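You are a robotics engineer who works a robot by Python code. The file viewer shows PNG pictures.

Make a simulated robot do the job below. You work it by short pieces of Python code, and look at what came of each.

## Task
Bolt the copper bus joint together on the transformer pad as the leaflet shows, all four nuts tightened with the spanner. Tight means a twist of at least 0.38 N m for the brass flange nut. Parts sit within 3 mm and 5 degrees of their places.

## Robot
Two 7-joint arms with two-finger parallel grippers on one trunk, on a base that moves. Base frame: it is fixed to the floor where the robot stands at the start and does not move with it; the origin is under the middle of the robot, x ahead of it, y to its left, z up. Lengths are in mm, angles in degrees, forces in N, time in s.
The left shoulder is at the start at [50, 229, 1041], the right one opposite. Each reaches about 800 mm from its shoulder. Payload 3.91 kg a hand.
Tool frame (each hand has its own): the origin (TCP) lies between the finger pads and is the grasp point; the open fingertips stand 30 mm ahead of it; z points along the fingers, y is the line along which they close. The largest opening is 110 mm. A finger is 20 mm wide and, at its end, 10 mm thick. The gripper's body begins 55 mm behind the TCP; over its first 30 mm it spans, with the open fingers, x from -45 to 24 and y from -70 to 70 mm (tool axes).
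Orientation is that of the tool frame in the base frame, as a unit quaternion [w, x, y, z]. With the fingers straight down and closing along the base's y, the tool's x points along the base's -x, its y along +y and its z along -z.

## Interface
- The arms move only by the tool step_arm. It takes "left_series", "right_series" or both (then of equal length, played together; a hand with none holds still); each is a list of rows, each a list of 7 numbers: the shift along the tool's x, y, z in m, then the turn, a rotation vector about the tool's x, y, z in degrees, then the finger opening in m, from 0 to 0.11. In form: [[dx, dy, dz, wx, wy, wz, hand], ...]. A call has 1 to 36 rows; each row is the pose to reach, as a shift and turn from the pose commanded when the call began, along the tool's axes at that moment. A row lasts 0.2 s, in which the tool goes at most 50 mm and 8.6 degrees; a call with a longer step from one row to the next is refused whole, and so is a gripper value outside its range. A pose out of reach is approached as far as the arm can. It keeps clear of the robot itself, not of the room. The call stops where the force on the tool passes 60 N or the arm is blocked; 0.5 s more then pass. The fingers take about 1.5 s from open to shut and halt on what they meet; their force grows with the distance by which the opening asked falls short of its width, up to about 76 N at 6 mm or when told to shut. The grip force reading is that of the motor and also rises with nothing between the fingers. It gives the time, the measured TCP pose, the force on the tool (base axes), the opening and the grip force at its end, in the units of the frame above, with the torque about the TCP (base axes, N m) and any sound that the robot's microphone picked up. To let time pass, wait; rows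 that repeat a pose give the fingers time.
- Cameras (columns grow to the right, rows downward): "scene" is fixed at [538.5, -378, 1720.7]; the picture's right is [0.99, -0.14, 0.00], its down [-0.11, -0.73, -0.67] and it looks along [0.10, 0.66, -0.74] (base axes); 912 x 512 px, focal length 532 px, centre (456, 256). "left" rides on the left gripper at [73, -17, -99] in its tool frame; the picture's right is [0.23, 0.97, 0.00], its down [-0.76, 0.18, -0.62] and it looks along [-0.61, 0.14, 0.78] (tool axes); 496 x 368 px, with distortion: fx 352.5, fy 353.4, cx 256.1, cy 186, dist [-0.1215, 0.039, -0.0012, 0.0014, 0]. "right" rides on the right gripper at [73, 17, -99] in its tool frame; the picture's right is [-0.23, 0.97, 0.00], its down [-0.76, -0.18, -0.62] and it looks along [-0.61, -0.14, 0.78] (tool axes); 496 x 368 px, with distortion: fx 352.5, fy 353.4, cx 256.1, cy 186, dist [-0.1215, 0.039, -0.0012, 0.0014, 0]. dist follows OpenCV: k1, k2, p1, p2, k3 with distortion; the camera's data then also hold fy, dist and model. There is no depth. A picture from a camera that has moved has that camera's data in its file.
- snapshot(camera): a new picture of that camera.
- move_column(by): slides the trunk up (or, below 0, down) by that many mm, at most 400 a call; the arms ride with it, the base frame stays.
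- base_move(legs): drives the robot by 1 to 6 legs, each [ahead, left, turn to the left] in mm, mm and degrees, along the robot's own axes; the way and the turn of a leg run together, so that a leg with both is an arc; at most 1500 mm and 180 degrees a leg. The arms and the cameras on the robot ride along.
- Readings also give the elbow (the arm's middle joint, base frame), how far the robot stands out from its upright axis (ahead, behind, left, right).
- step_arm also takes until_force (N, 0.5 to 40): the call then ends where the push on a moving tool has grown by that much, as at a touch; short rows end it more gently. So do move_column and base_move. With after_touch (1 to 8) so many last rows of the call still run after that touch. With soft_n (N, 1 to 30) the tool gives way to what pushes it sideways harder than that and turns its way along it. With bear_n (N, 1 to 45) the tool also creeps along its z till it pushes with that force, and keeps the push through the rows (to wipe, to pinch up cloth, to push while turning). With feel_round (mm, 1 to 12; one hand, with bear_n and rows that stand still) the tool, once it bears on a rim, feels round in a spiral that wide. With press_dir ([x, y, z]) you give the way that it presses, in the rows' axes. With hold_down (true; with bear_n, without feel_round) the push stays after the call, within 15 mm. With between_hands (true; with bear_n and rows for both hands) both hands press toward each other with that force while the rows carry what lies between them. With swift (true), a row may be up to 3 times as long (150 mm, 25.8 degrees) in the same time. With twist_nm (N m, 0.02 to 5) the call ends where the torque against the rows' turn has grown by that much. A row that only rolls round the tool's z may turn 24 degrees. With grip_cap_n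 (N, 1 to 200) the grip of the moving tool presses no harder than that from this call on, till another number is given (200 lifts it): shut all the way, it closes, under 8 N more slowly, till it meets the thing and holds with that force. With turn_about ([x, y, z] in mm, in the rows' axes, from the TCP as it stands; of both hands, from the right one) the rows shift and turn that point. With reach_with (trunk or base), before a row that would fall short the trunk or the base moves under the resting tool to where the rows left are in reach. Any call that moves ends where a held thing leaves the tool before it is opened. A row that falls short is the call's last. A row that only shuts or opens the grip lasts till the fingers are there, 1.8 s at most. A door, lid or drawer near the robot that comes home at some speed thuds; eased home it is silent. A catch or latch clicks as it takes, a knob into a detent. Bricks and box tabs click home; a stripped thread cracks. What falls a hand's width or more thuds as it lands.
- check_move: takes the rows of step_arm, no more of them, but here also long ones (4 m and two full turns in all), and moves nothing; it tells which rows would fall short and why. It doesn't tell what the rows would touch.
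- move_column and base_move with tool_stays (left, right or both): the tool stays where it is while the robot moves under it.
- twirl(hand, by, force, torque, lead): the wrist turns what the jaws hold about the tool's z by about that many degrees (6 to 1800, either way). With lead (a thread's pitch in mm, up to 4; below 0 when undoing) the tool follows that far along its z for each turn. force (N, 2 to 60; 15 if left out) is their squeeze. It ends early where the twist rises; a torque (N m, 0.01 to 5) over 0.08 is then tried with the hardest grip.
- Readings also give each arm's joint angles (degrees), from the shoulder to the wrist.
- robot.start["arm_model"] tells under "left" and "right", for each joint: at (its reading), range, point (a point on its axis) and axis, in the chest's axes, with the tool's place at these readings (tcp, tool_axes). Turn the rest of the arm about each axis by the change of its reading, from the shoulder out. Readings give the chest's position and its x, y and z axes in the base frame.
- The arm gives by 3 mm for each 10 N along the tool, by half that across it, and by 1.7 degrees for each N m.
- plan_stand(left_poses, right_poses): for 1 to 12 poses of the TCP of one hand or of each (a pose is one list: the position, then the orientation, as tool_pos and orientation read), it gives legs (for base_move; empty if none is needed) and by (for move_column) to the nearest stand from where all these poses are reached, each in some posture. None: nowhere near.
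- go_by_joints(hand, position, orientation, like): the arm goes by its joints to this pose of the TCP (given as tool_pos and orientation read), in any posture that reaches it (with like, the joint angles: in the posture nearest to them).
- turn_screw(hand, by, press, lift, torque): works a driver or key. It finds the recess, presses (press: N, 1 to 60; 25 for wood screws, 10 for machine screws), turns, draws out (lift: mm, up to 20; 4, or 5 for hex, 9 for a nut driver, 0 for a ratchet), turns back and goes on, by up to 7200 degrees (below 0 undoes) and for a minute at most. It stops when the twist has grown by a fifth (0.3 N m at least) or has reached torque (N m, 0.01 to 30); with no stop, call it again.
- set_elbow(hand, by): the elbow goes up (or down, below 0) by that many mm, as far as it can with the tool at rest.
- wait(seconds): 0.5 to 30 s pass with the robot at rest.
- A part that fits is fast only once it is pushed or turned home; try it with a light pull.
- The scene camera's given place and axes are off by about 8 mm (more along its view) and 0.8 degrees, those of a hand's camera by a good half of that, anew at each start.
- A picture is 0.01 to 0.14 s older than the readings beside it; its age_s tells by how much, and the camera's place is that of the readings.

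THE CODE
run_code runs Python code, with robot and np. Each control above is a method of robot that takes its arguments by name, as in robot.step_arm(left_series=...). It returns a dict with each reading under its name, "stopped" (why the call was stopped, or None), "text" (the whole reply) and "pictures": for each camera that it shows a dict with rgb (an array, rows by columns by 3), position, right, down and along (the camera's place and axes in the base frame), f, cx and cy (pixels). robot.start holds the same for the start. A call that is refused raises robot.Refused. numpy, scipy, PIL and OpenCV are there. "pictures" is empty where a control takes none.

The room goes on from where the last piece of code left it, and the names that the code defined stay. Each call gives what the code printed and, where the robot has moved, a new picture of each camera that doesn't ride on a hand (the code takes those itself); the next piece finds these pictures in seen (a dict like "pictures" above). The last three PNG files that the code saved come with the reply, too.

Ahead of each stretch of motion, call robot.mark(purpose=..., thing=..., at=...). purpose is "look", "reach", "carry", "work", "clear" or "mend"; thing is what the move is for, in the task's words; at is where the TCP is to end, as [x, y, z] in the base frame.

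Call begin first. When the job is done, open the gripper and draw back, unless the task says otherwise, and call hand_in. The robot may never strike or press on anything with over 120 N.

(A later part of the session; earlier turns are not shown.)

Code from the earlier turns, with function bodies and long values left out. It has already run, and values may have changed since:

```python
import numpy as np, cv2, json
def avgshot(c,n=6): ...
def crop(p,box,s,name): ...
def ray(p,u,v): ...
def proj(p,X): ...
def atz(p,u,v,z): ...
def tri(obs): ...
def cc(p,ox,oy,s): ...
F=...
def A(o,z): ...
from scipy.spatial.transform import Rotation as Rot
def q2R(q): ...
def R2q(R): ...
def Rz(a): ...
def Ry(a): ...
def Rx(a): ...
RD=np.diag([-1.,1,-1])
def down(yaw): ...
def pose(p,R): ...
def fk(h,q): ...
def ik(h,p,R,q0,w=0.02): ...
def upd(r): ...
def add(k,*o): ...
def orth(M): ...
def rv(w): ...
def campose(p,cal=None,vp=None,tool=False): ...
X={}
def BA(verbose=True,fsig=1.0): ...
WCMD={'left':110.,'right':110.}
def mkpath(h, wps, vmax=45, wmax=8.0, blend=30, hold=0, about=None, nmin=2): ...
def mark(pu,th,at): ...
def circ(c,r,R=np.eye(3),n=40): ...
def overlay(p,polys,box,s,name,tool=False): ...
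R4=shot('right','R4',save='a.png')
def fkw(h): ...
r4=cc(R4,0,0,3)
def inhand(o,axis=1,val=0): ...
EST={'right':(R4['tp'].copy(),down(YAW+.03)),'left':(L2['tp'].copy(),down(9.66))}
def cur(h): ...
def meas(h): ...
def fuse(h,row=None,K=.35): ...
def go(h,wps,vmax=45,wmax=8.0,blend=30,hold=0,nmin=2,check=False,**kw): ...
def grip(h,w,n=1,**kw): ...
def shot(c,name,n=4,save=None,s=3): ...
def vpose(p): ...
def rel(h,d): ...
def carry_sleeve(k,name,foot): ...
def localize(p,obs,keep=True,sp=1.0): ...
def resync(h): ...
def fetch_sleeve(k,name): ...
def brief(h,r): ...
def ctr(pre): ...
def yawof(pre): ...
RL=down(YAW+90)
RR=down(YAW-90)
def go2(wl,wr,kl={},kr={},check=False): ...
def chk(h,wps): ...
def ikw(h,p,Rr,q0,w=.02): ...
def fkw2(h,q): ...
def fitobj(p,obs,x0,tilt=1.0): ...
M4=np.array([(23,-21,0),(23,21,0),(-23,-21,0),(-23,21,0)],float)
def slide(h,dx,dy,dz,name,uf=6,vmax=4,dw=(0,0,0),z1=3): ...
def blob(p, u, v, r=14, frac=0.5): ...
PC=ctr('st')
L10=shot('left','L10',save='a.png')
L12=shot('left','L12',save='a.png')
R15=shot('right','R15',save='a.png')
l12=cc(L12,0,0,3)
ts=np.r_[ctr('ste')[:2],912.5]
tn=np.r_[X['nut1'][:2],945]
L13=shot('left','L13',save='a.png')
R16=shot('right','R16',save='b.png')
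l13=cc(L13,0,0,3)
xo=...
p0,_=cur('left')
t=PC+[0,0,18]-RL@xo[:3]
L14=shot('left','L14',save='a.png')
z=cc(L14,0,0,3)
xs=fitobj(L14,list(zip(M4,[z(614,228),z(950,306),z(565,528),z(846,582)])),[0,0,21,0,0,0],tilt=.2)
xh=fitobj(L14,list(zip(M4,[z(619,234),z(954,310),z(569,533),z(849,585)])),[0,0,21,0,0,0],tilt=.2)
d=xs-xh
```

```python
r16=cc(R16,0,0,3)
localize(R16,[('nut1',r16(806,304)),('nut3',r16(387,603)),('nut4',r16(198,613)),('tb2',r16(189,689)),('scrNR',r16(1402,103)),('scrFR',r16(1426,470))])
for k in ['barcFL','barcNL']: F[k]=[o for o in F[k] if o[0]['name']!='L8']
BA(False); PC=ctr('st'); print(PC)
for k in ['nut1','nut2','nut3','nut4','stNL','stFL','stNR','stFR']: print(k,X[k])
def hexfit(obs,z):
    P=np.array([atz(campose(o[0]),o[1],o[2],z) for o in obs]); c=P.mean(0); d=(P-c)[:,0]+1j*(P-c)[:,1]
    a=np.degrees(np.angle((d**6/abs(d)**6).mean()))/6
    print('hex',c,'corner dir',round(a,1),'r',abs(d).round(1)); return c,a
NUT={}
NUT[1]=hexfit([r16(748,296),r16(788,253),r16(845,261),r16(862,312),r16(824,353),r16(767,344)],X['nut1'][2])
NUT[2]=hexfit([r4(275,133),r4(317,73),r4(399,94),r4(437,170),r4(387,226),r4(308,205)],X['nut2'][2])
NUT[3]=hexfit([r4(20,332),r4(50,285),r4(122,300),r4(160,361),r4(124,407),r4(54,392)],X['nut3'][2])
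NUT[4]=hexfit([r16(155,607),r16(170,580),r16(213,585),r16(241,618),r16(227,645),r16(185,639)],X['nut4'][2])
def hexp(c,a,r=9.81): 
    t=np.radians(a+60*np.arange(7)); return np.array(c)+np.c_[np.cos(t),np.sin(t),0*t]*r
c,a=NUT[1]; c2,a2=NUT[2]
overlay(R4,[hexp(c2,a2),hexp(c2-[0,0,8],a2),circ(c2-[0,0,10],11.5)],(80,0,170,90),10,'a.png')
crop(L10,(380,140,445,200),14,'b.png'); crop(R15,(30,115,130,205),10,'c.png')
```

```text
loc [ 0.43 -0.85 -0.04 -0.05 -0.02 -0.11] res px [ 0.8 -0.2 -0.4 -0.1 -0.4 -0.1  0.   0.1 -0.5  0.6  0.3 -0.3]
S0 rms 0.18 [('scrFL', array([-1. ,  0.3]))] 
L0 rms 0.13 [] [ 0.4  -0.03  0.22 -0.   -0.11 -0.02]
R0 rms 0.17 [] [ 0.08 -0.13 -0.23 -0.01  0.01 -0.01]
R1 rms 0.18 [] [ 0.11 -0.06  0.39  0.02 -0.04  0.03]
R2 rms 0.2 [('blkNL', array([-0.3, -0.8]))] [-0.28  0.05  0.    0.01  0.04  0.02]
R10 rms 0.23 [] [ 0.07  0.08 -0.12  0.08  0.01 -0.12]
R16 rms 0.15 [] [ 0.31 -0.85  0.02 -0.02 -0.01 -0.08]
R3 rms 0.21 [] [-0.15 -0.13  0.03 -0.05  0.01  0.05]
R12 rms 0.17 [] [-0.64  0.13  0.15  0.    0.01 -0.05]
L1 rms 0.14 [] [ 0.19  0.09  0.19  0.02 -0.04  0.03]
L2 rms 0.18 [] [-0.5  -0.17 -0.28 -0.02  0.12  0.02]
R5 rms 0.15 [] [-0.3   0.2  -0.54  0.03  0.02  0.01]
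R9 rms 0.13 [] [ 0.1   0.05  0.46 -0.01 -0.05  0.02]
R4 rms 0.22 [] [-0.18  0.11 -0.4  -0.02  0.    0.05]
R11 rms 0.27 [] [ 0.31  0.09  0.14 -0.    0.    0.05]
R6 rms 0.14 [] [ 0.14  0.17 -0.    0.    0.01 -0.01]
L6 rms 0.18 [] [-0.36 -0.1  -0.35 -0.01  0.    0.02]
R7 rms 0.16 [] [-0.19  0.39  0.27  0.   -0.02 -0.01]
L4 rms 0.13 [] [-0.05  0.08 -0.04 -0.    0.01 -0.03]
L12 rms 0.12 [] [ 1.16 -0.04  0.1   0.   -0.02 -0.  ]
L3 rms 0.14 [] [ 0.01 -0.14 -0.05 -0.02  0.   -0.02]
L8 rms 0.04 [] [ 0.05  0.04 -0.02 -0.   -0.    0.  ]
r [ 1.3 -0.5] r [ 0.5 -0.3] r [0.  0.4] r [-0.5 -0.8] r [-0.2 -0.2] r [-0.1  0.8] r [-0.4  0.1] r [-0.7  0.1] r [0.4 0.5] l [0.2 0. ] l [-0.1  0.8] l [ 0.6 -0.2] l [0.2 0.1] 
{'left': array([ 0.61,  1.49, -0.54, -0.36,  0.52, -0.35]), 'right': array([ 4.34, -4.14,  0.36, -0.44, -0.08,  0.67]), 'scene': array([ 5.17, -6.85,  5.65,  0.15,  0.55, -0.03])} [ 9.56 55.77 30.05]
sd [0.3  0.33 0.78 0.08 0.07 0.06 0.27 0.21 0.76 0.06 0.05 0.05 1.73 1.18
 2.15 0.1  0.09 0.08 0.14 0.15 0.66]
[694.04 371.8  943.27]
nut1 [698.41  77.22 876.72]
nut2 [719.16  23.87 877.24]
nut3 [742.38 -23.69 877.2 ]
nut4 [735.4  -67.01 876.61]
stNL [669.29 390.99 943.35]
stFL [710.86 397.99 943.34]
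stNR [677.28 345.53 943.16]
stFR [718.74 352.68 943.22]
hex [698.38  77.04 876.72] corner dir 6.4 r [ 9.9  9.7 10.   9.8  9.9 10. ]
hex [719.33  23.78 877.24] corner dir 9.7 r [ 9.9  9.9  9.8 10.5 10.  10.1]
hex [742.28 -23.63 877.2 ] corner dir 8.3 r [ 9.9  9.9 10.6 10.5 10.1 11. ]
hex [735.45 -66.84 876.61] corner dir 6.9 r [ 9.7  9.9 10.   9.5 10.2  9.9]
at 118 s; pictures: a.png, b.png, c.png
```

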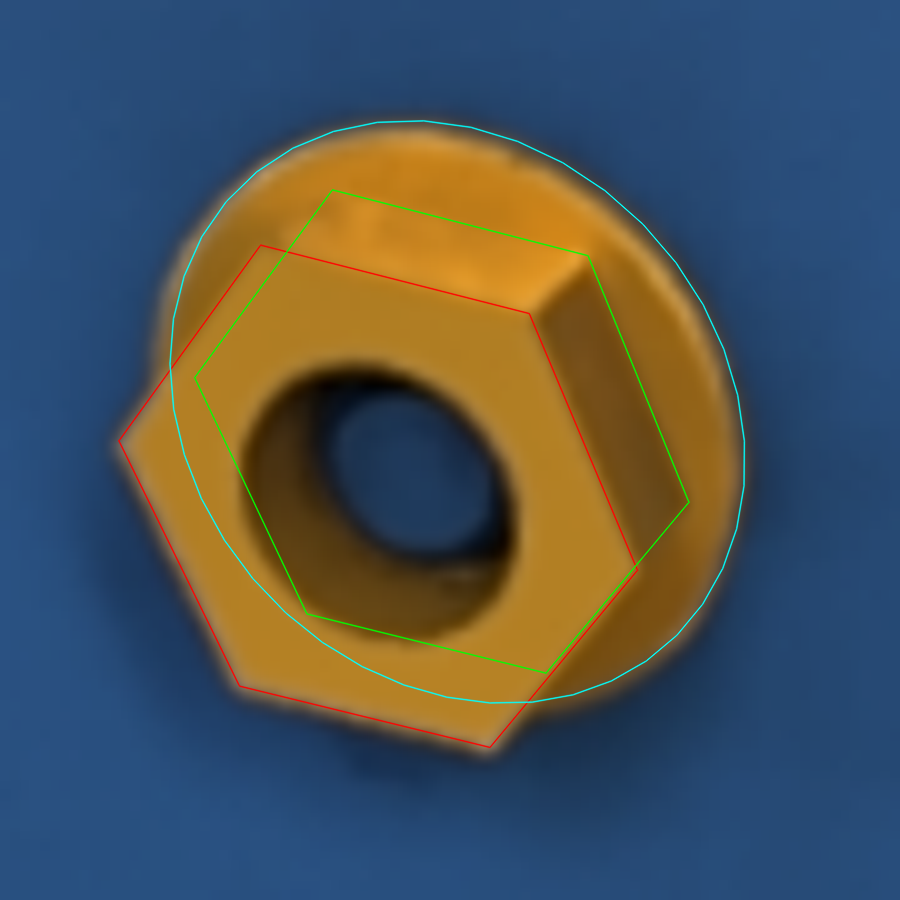

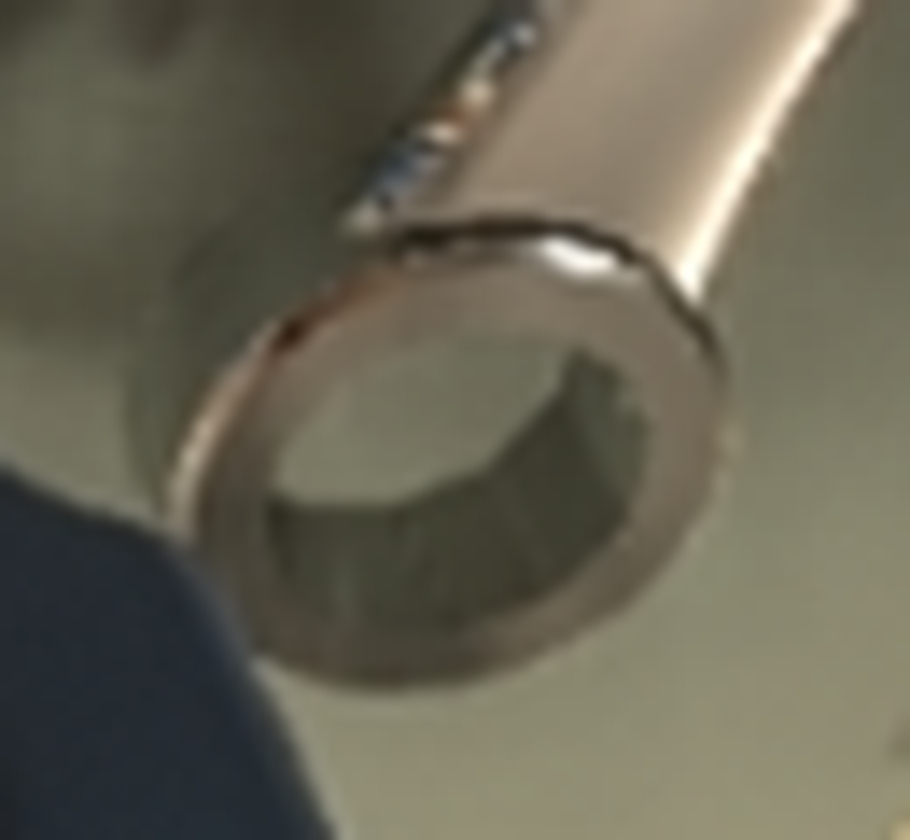

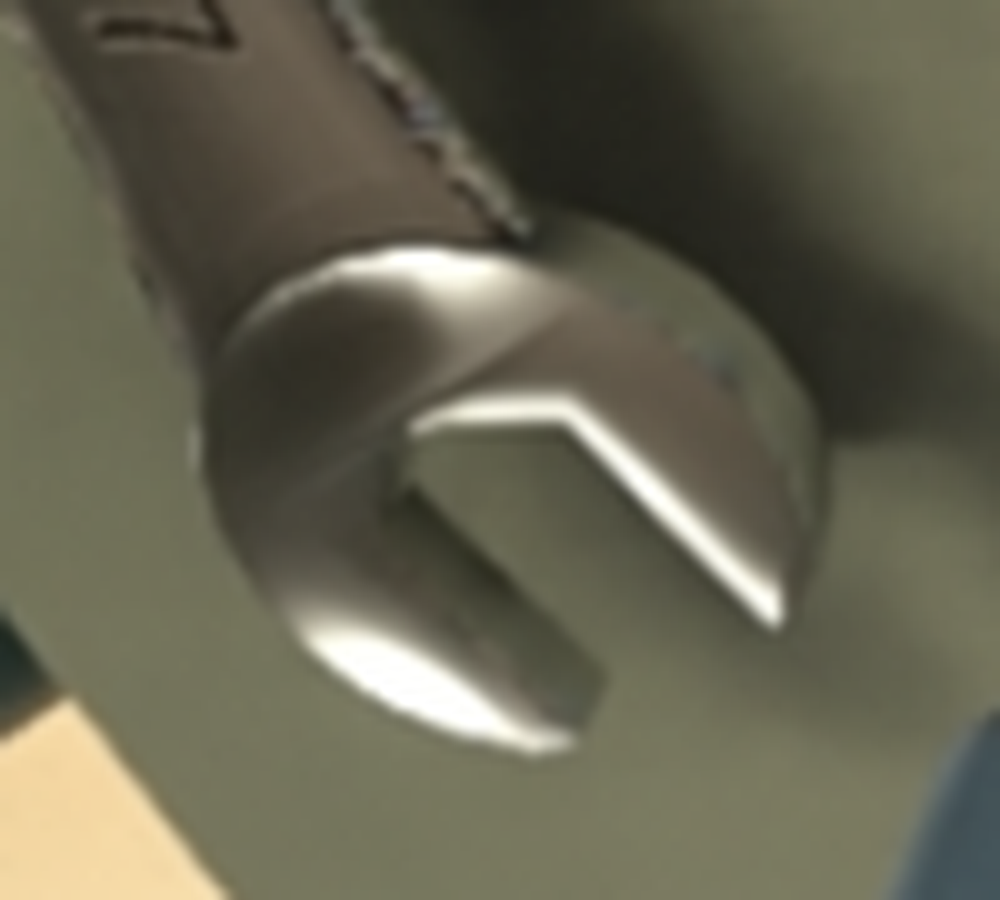

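```python
p0,_=cur('left'); mark('clear','steel pressure plate',np.r_[p0[:2],1020])
grip('left',90); resync('left'); shot('left','L16',save='c.png',s=2); p0,_=cur('left')
EST['right']=vpose(R16)
t=np.r_[X['nut1'][:2],900.8]
mark('reach','first brass flange nut',t)
go2([(np.r_[p0[:2],1020],RL,None),([610,690,1050],RL,None)],[(t+[0,0,15],down(6.5),28),(t,None,None)],kl=dict(blend=25))
R17=shot('right','R17',save='a.png')
```

```text
left t 119.4 pos [695.3, 372.1, 955.1] ypr [99.82 -0.03  0.32] F [-0.6, 0.0, 0.3] T [-0.02, 0.02, 0.0] w 89.5 g 0.1 q [87, 23, -85, 98, -92, 94, -15] | stop: None {'left_mean force': [0.27, -0.18, -1.17]}
sync [695.4  371.38 955.27]
left t 122.1 pos [608.5, 690.6, 1047.5] ypr [99.82 -0.36 -0.6 ] F [-0.1, 0.4, 0.0] T [-0.02, 0.0, 0.01] w 89.5 g 0.0 q [90, 73, -73, 107, -85, 106, -56] | stop: None {}
right t 122.1 pos [699.6, 78.8, 901.7] ypr [ 6.54 -0.34 -0.02] F [-1.8, -1.5, 0.9] T [-0.04, 0.0, -0.02] w 29.3 g 0.2 q [90, 60, -100, 118, -95, 82, -118] | stop: None {}
at 122 s; pictures: scene, c.png, a.png
```

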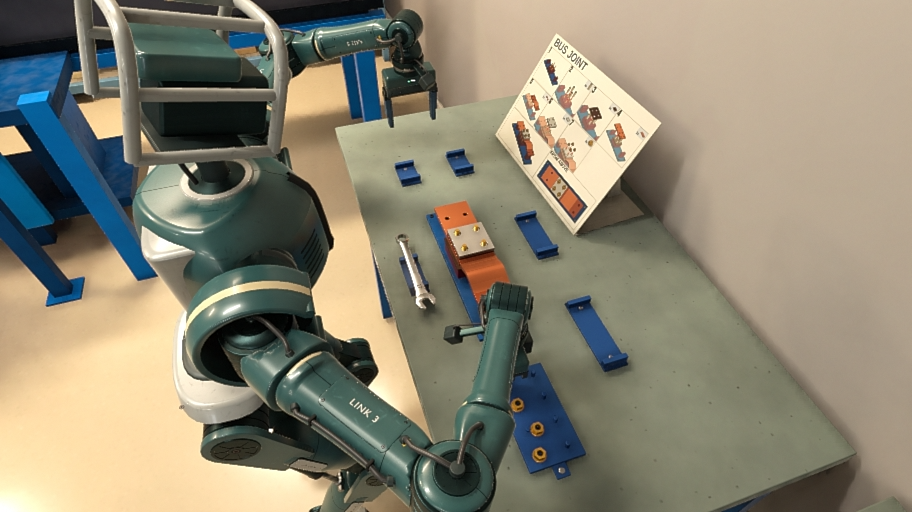

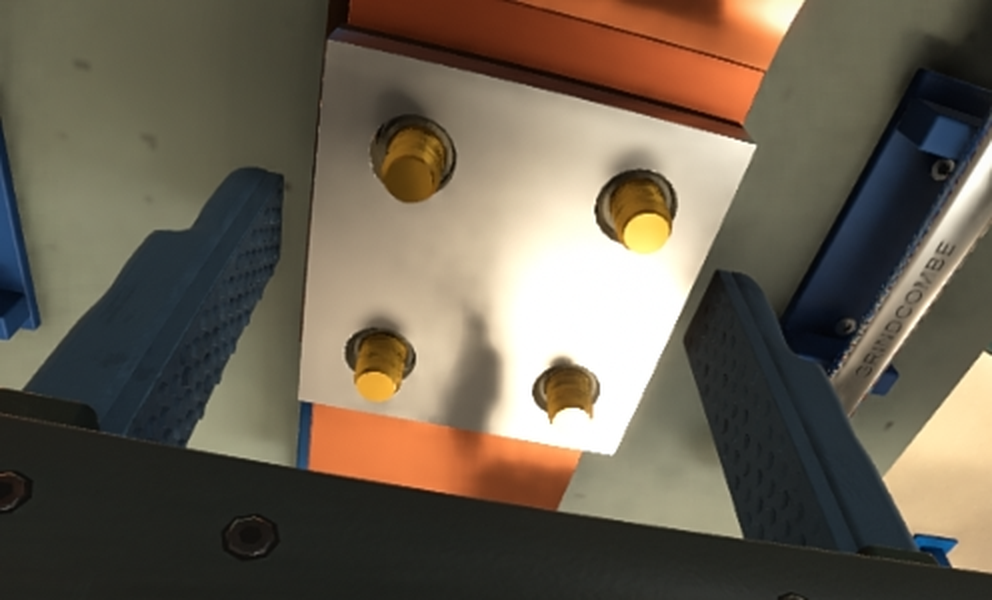

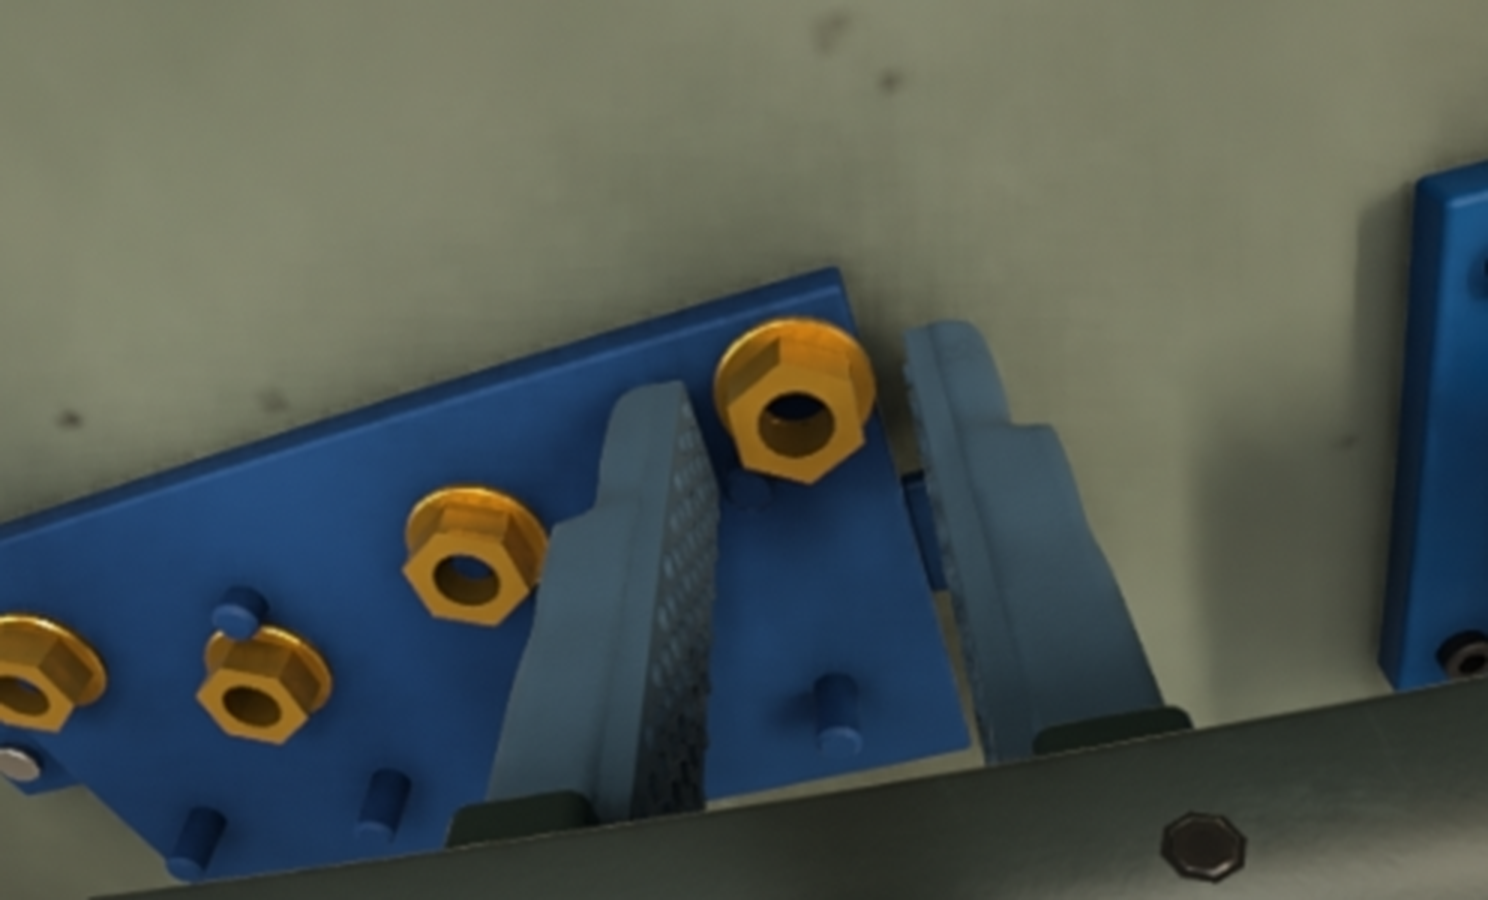

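```python
r17=cc(R17,0,0,3)
tp,tR=localize(R17,[('nut1',r17(796,424)),('nut2',r17(467,580)),('nut3',r17(252,707)),('nut4',r17(22,697))])
print(tR.T@(X['nut1']-tp))
def tric(obs): return tri([(campose(o[0]),o[1],o[2]) for o in obs])
pg,e=tric([r17(748,491),r16(776,366),r4(709,41)]); print(pg,e,tR.T@(pg-tp))
hexfit([r17(725,411),r17(783,362),r17(853,377),r17(866,439),r17(809,485),r17(741,469)],X['nut1'][2]);
```

```text
loc [ 0.93 -0.27  0.41  0.04  0.01 -0.06] res px [ 0.   0.2  0.1  0.2 -0.  -0.  -0.1 -0.4]
[ 1.59 -1.12 25.45]
[711.28  68.84 872.57] [0.2, 0.3, 0.2] [-10.23 -10.9   29.67]
hex [698.47  77.21 876.72] corner dir 6.8 r [10.   9.9 10.6 10.  10.2 10.5]
at 122 s; pictures: none, as the robot has not moved
```

```python
t=np.r_[X['nut1'][:2],900.3]
mark('reach','first brass flange nut',t)
go('right',[(t,down(-53.4),27)])
grip('right',0,grip_cap_n=30); resync('right')
R18=shot('right','R18',save='a.png')
```

```text
right t 124.7 pos [697.9, 76.1, 900.1] ypr [-53.33  -0.05  -0.1 ] F [-0.4, -0.7, 0.4] T [0.0, 0.01, -0.01] w 26.4 g 0.1 q [88, 60, -98, 118, -95, 82, -58] | stop: None {}
right t 125.7 pos [697.9, 76.2, 900.2] ypr [-53.33  -0.05  -0.1 ] F [0.5, -0.5, 0.0] T [0.0, 0.01, -0.04] w 16.1 g 28.0 q [88, 60, -98, 118, -95, 82, -58] | stop: None {'right_mean force': [0.23, 0.06, -0.35]}
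sync [698.68  76.76 900.65]
at 126 s; pictures: scene, a.png
```

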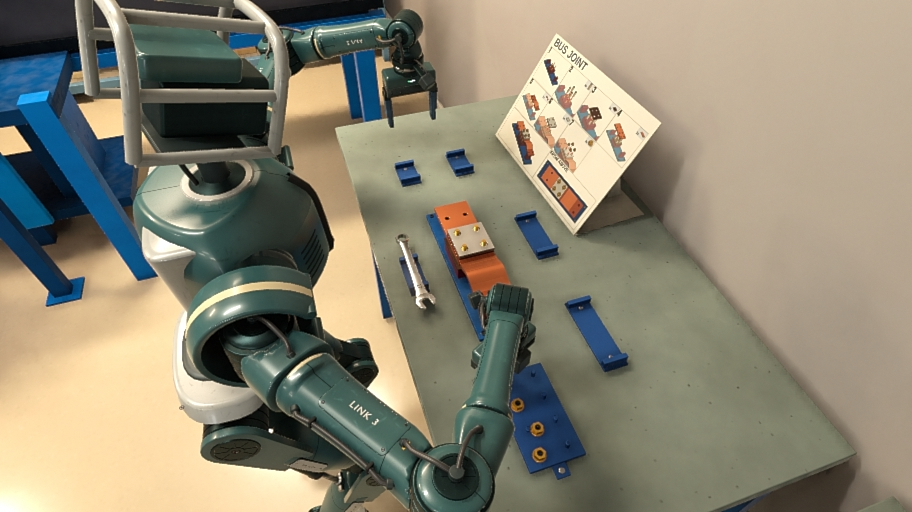

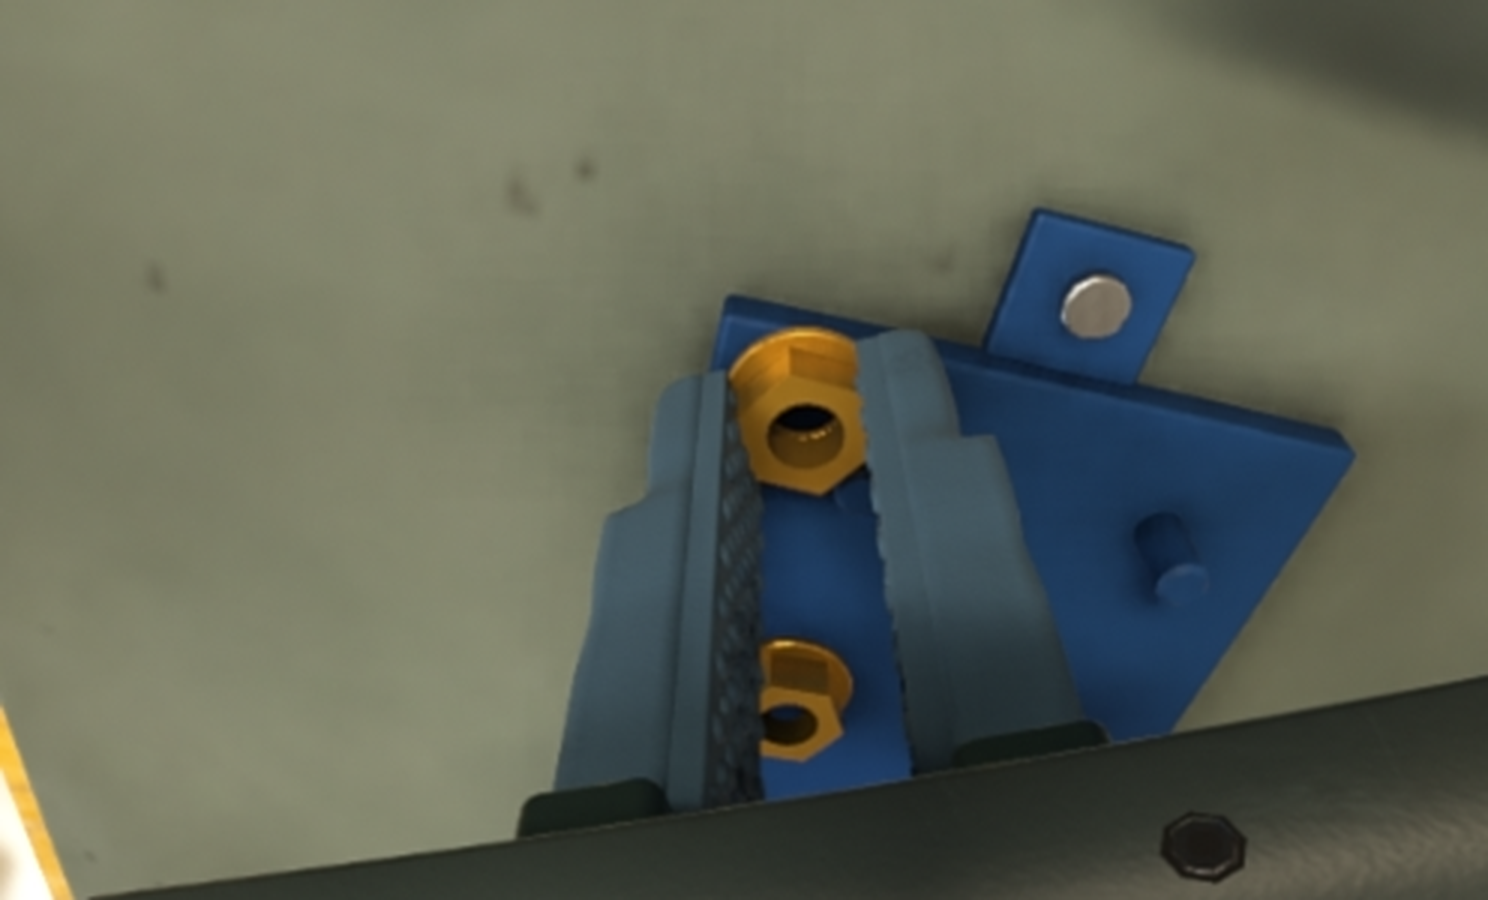

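```python
r18=cc(R18,0,0,3)
tp,tR=localize(R18,[('tb1',r18(1096,307)),('nut2',r18(789,725))],keep=False,sp=.5)
zn=tp[2]-876.9; cn=inhand(r18(805,436),2,zn); print(zn,cn)
def carry_nut(k,name,cn,yaw):
    p0,Rc=cur('right'); Rn=down(yaw); t=X[k]+[0,0,15.5]-Rn@cn
    mark('carry',name,t)
    go('right',[(np.r_[p0[:2],940],Rc,None),(p0+(t-p0)*[.12,.12,0]+[0,0,1000-p0[2]],Rc@rv(Rot.from_matrix(Rc.T@Rn).as_rotvec(degrees=True)*.2),None),(t+[0,0,18],Rn,None),(t,Rn,None)],blend=25)
carry_nut('stFL','first brass flange nut',cn,20)
R19=shot('right','R19',save='a.png')
```

```text
loc [ 0.21  0.04 -0.17  0.04 -0.01 -0.06] res px [ 0.4  0.4 -0.4 -0.5]
23.630327655575343 [ 0.66 -0.13 23.63]
right t 128.7 pos [710.4, 398.6, 981.2] ypr [20.28  0.45  0.08] F [0.4, -0.4, -0.2] T [-0.01, 0.02, -0.03] w 16.3 g 27.8 q [94, 0, -90, 74, -85, 91, -116] | stop: None {}
at 129 s; pictures: scene, a.png
```

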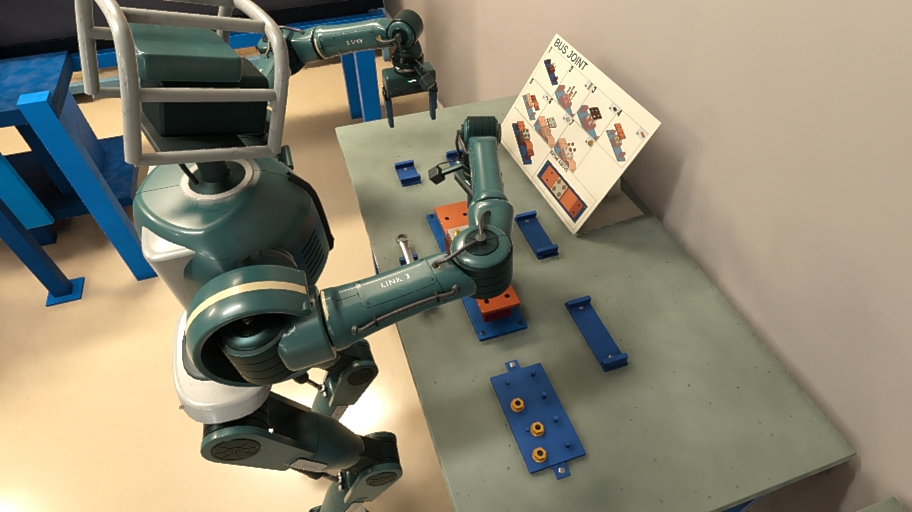

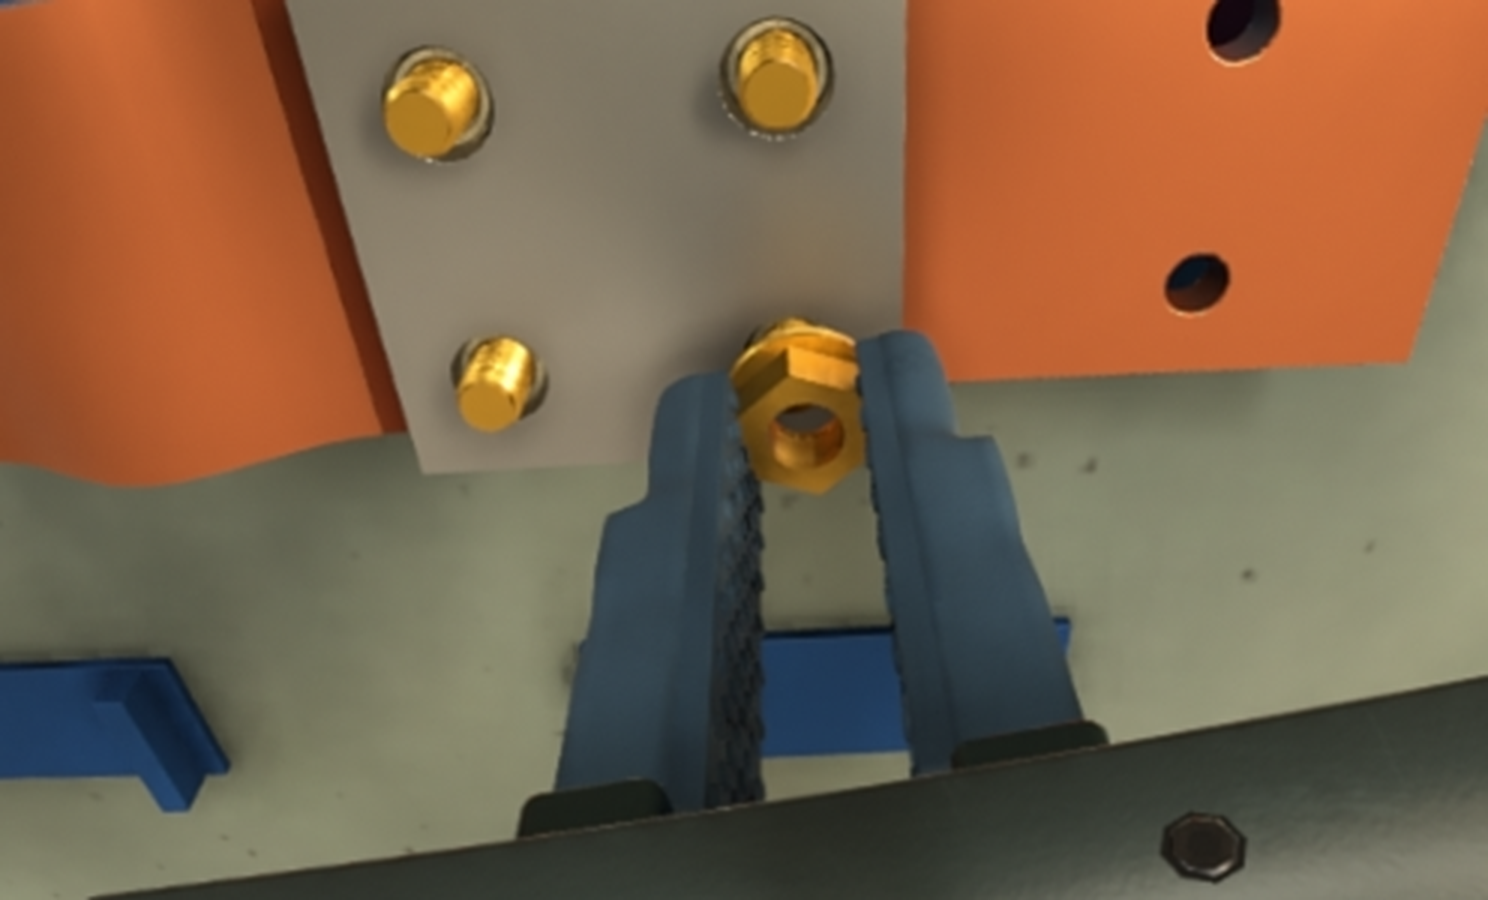

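```python
r19=cc(R19,0,0,3)
tp,tR=localize(R19,[('stNL',r19(778,96)),('stNR',r19(417,123)),('stFR',r19(487,406))])
s=tR.T@(X['stFL']-tp); print(s,cn)
def set_nut(k,name,cn,yaw,extra=4):
    Rn=down(yaw); t=X[k]-Rn@(cn+[0,0,10.3]); p0,_=cur('right'); mark('carry',name,t)
    return go('right',[(np.r_[t[:2],p0[2]-1.5],Rn,None),(t-[0,0,extra],Rn,None)],vmax=1.5,blend=.5,until_force=3)
set_nut('stFL','first brass flange nut',cn,20)
R20=shot('right','R20',save='a.png')
```

```text
loc [ 0.14  0.96 -0.02  0.   -0.02 -0.  ] res px [-0.1 -0.3  0.5  0.1 -0.4  0.3]
[-0.03 -1.89 38.15] [ 0.66 -0.13 23.63]
right t 130.7 pos [712.1, 397.3, 976.4] ypr [19.7  -0.49  0.15] F [0.3, 1.5, 0.9] T [0.03, 0.02, 0.03] w 16.3 g 27.7 q [94, 1, -91, 76, -86, 90, -115] | stop: stopped in row 7 (right hand): the force on the tool changed by as much as was asked; the commanded pose now lies on the row's line, as far along as the tool got {}
at 131 s; pictures: scene, a.png
```

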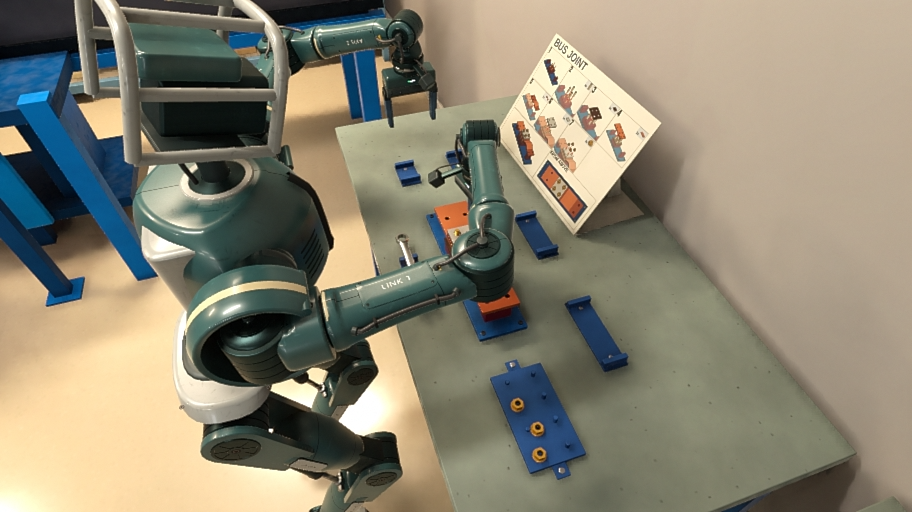

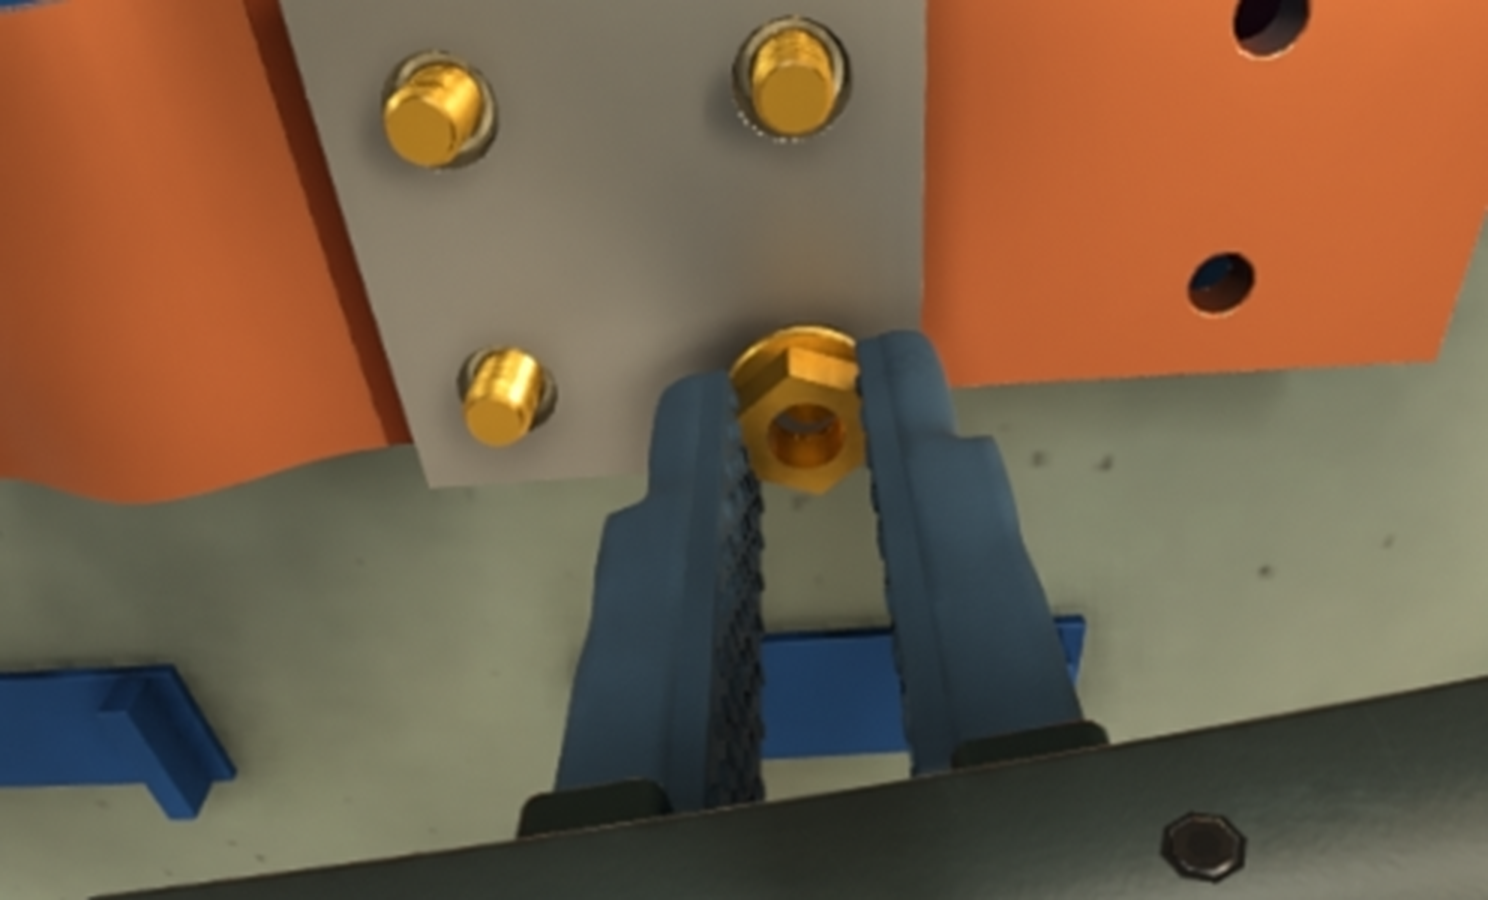

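```python
r20=cc(R20,0,0,3)
tp,tR=localize(R20,[('stNL',r20(794,101)),('stNR',r20(420,133)),('stFR',r20(494,420))])
s=tR.T@(X['stFL']-tp); print(s,cn,tp,Rot.from_matrix(tR@RD.T).as_euler('ZYX',degrees=True))
for i in range(4):
    r=robot.snapshot(camera='right'); print({k:v for k,v in r.items() if k!='pictures'})
```

```text
loc [-1.21  0.3   0.41 -0.01 -0.01  0.02] res px [-0.2 -0.3  0.2 -0.1 -0.1  0.4]
[ 0.3   0.51 33.42] [ 0.66 -0.13 23.63] [711.06 397.44 976.76] [19.71 -0.5   0.14]
{'stopped': None, 'text': 'taken', 'taken': ''}
{'stopped': None, 'text': 'taken', 'taken': ''}
{'stopped': None, 'text': 'taken', 'taken': ''}
{'stopped': None, 'text': 'taken', 'taken': ''}
at 131 s; pictures: none, as the robot has not moved
```

```python
def start_nut(name,cn,d,total=240,bear=4):
    mark('work',name,cur('right')[0]-[0,0,2])
    for stp in (20,8):
        rows=[[d[0]/1000,d[1]/1000,0,0,0,0,0]]*2+[[d[0]/1000,d[1]/1000,0,0,0,a,0] for a in np.r_[8,np.arange(16,total,stp),total]]
        try:
            r=upd(robot.step_arm(right_series=rows,bear_n=bear,turn_about=[float(cn[0]),float(cn[1]),0])); break
        except robot.Refused as e: print('refused',e)
    brief('right',r); resync('right'); return r
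r=start_nut('first brass flange nut',cn,(-.3,.55))
R21=shot('right','R21',save='a.png')
```

```text
right t 134.3 pos [710.3, 398.5, 972.5] ypr [139.65   0.25   0.03] F [-2.1, 0.9, 3.4] T [0.0, 0.07, 0.02] w 16.3 g 27.6 q [97, 0, -96, 75, -81, 86, 124] | stop: None {}
sync [710.1  398.13 972.08]
at 134 s; pictures: scene, a.png
```

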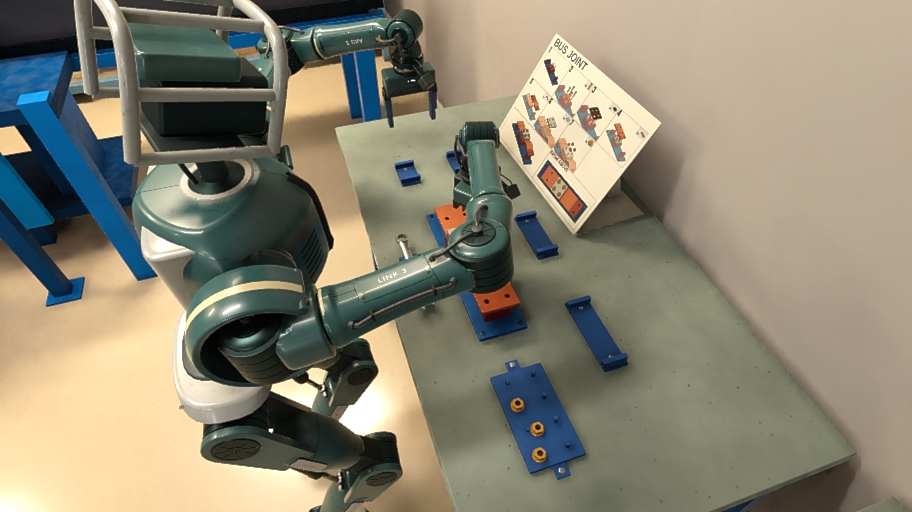

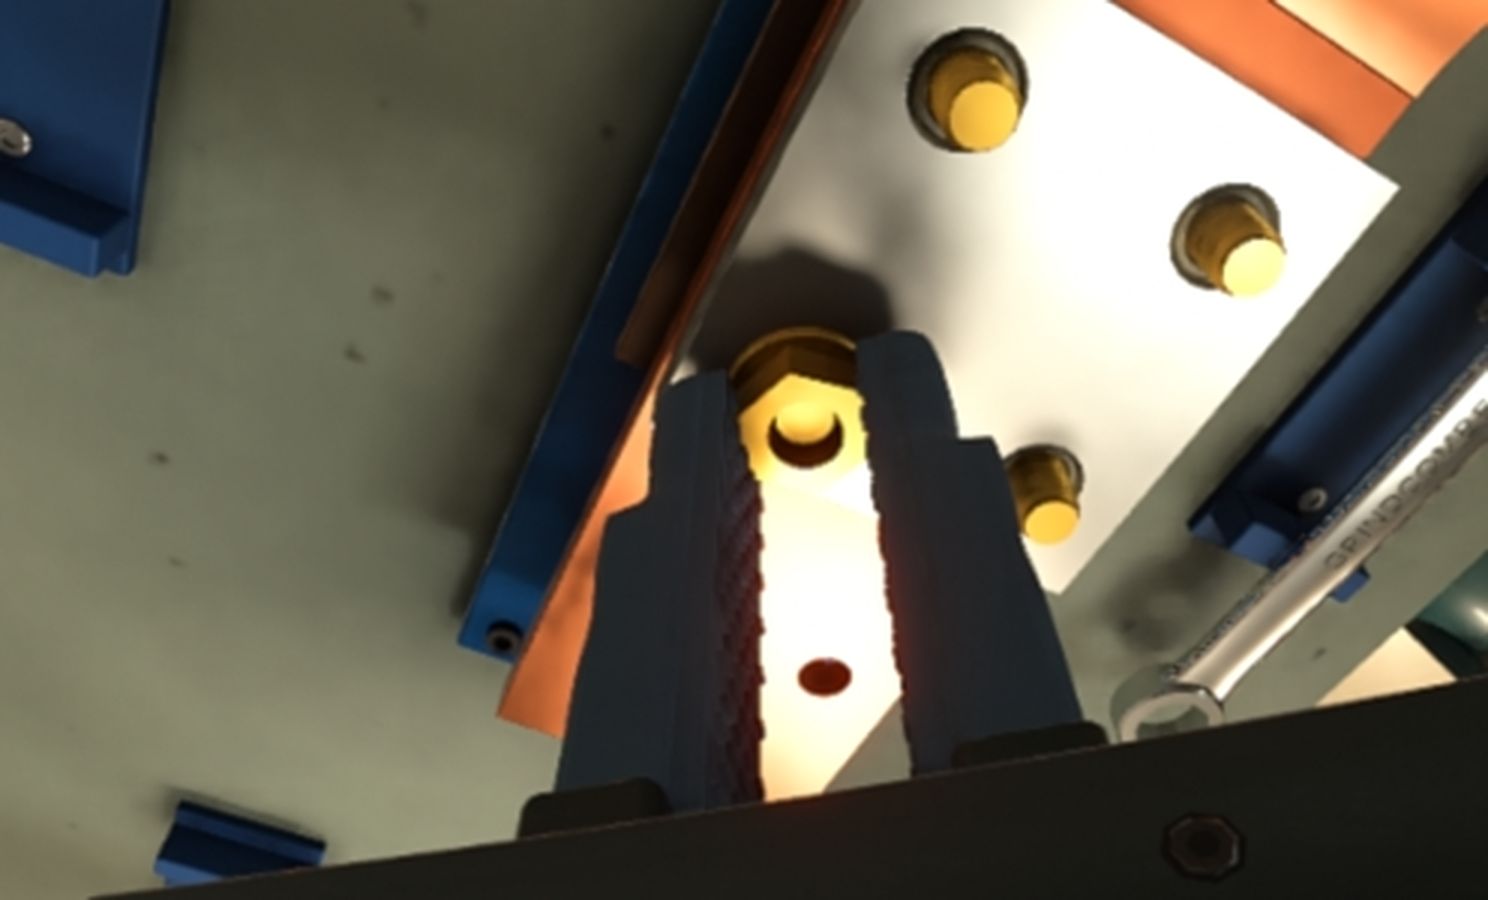

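```python
mark('work','first brass flange nut',cur('right')[0]-[0,0,3])
r=upd(robot.twirl(hand='right',by=720,force=15,torque=0.07,lead=1.5)); brief('right',r); resync('right'); WCMD['right']=r['right_width']
R22=shot('right','R22',save='a.png')
```

```text
right t 163.2 pos [710.7, 397.5, 971.5] ypr [139.4    0.31  -0.48] F [0.4, 0.3, 0.4] T [-0.01, -0.01, -0.02] w 26.5 g 0.0 q [95, 1, -93, 76, -85, 88, 125] | stop: None {'right_mean force': [-0.06, -0.26, -1.0], 'fingers rolled': 720.0, 'strokes': 5}
sync [710.11 398.18 971.38]
at 163 s; pictures: scene, a.png
```

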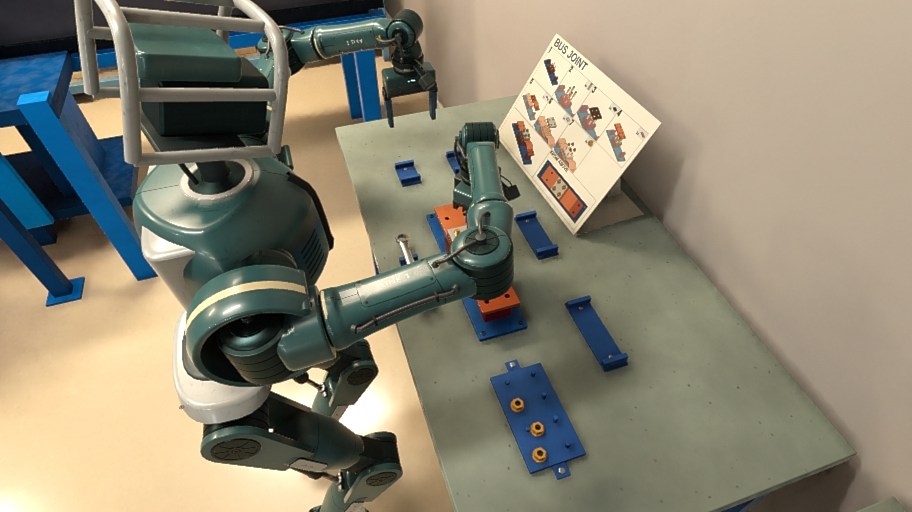

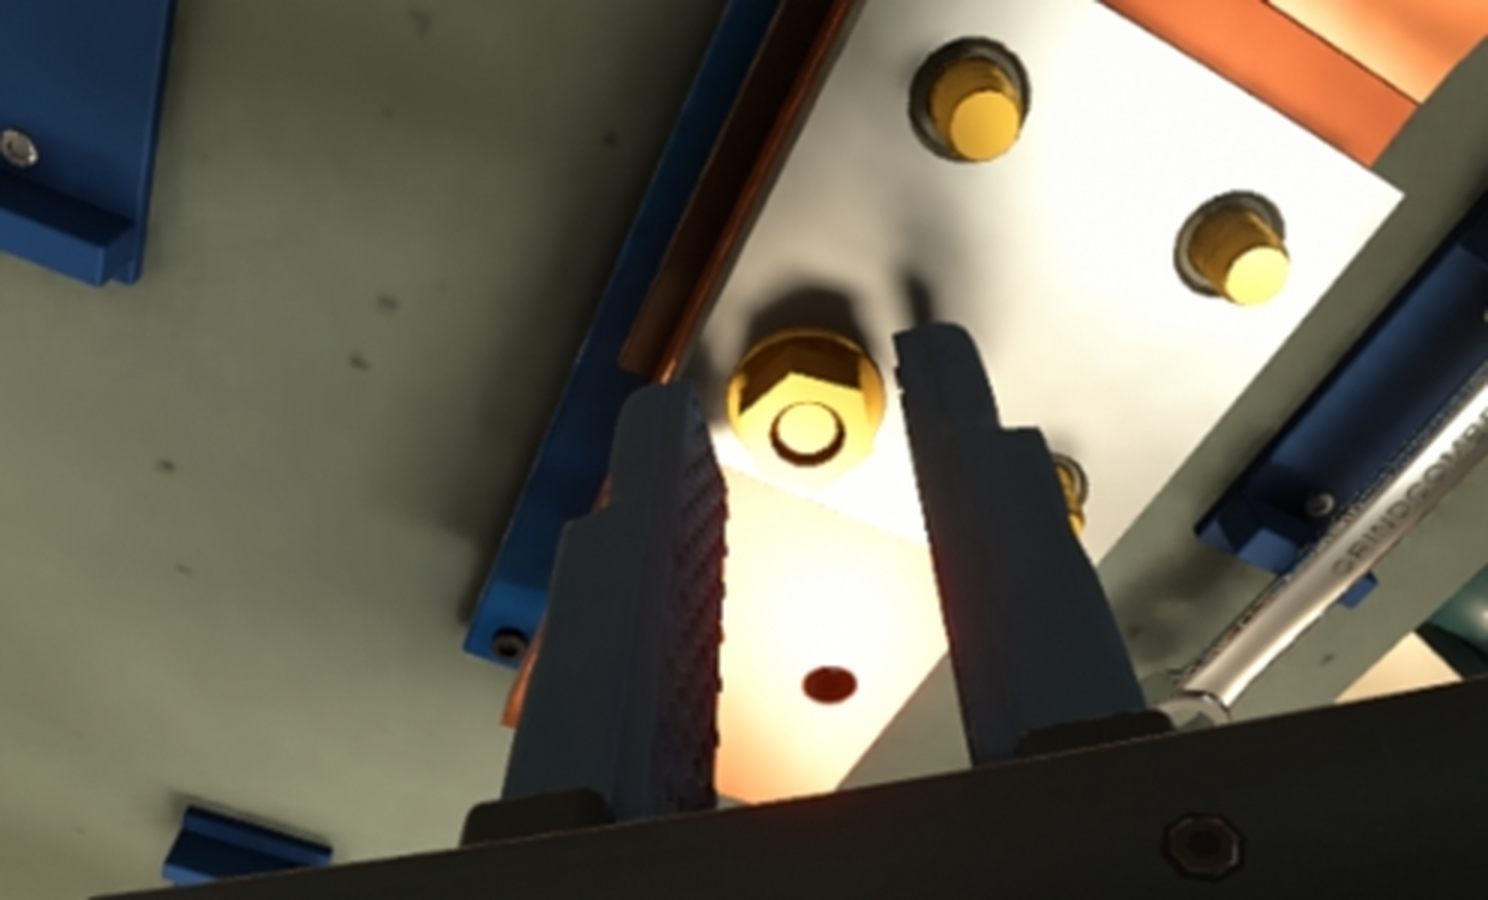

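```python
r22=cc(R22,0,0,3)
tp,tR=localize(R22,[('stFR',r22(984,125)),('stNR',r22(1257,276))],keep=False)
s=tR.T@(X['stFL']-tp); print(s,tp, inhand(r22(807,433),0,s[0]), inhand(r22(807,429),0,s[0]))
t=np.r_[X['stFL'][:2],969.3]; mark('work','first brass flange nut',t-[0,0,2])
go('right',[(t,down(139.5),None)])
r=upd(robot.twirl(hand='right',by=900,force=15,torque=0.07,lead=1.5)); brief('right',r); resync('right'); WCMD['right']=r['right_width']
R23=shot('right','R23',save='a.png')
```

```text
loc [ 0.65 -0.36 -0.65  0.   -0.   -0.01] res px [ 0.1 -0.1 -0.2  0.1]
[-0.08  0.06 27.37] [710.69 397.9  970.71] [-0.08  0.05 25.46] [-0.08  0.09 26.48]
right t 163.7 pos [710.9, 398.6, 968.9] ypr [139.4   0.    0. ] F [0.3, -0.6, 0.8] T [0.01, 0.01, 0.0] w 26.5 g 0.0 q [94, 1, -93, 75, -85, 88, 125] | stop: None {}
right t 190.0 pos [711.3, 397.8, 967.8] ypr [-65.35  -0.41  -0.01] F [-0.6, -1.0, -0.6] T [0.0, -0.01, -0.01] w 26.5 g 0.1 q [92, 1, -90, 75, -88, 91, -30] | stop: the twist at the wrist rose to the torque asked for {'right_mean force': [-0.1, -0.33, 0.0], 'fingers rolled': 443.0, 'strokes': 5}
sync [711.36 397.75 967.77]
at 190 s; pictures: scene, a.png
```

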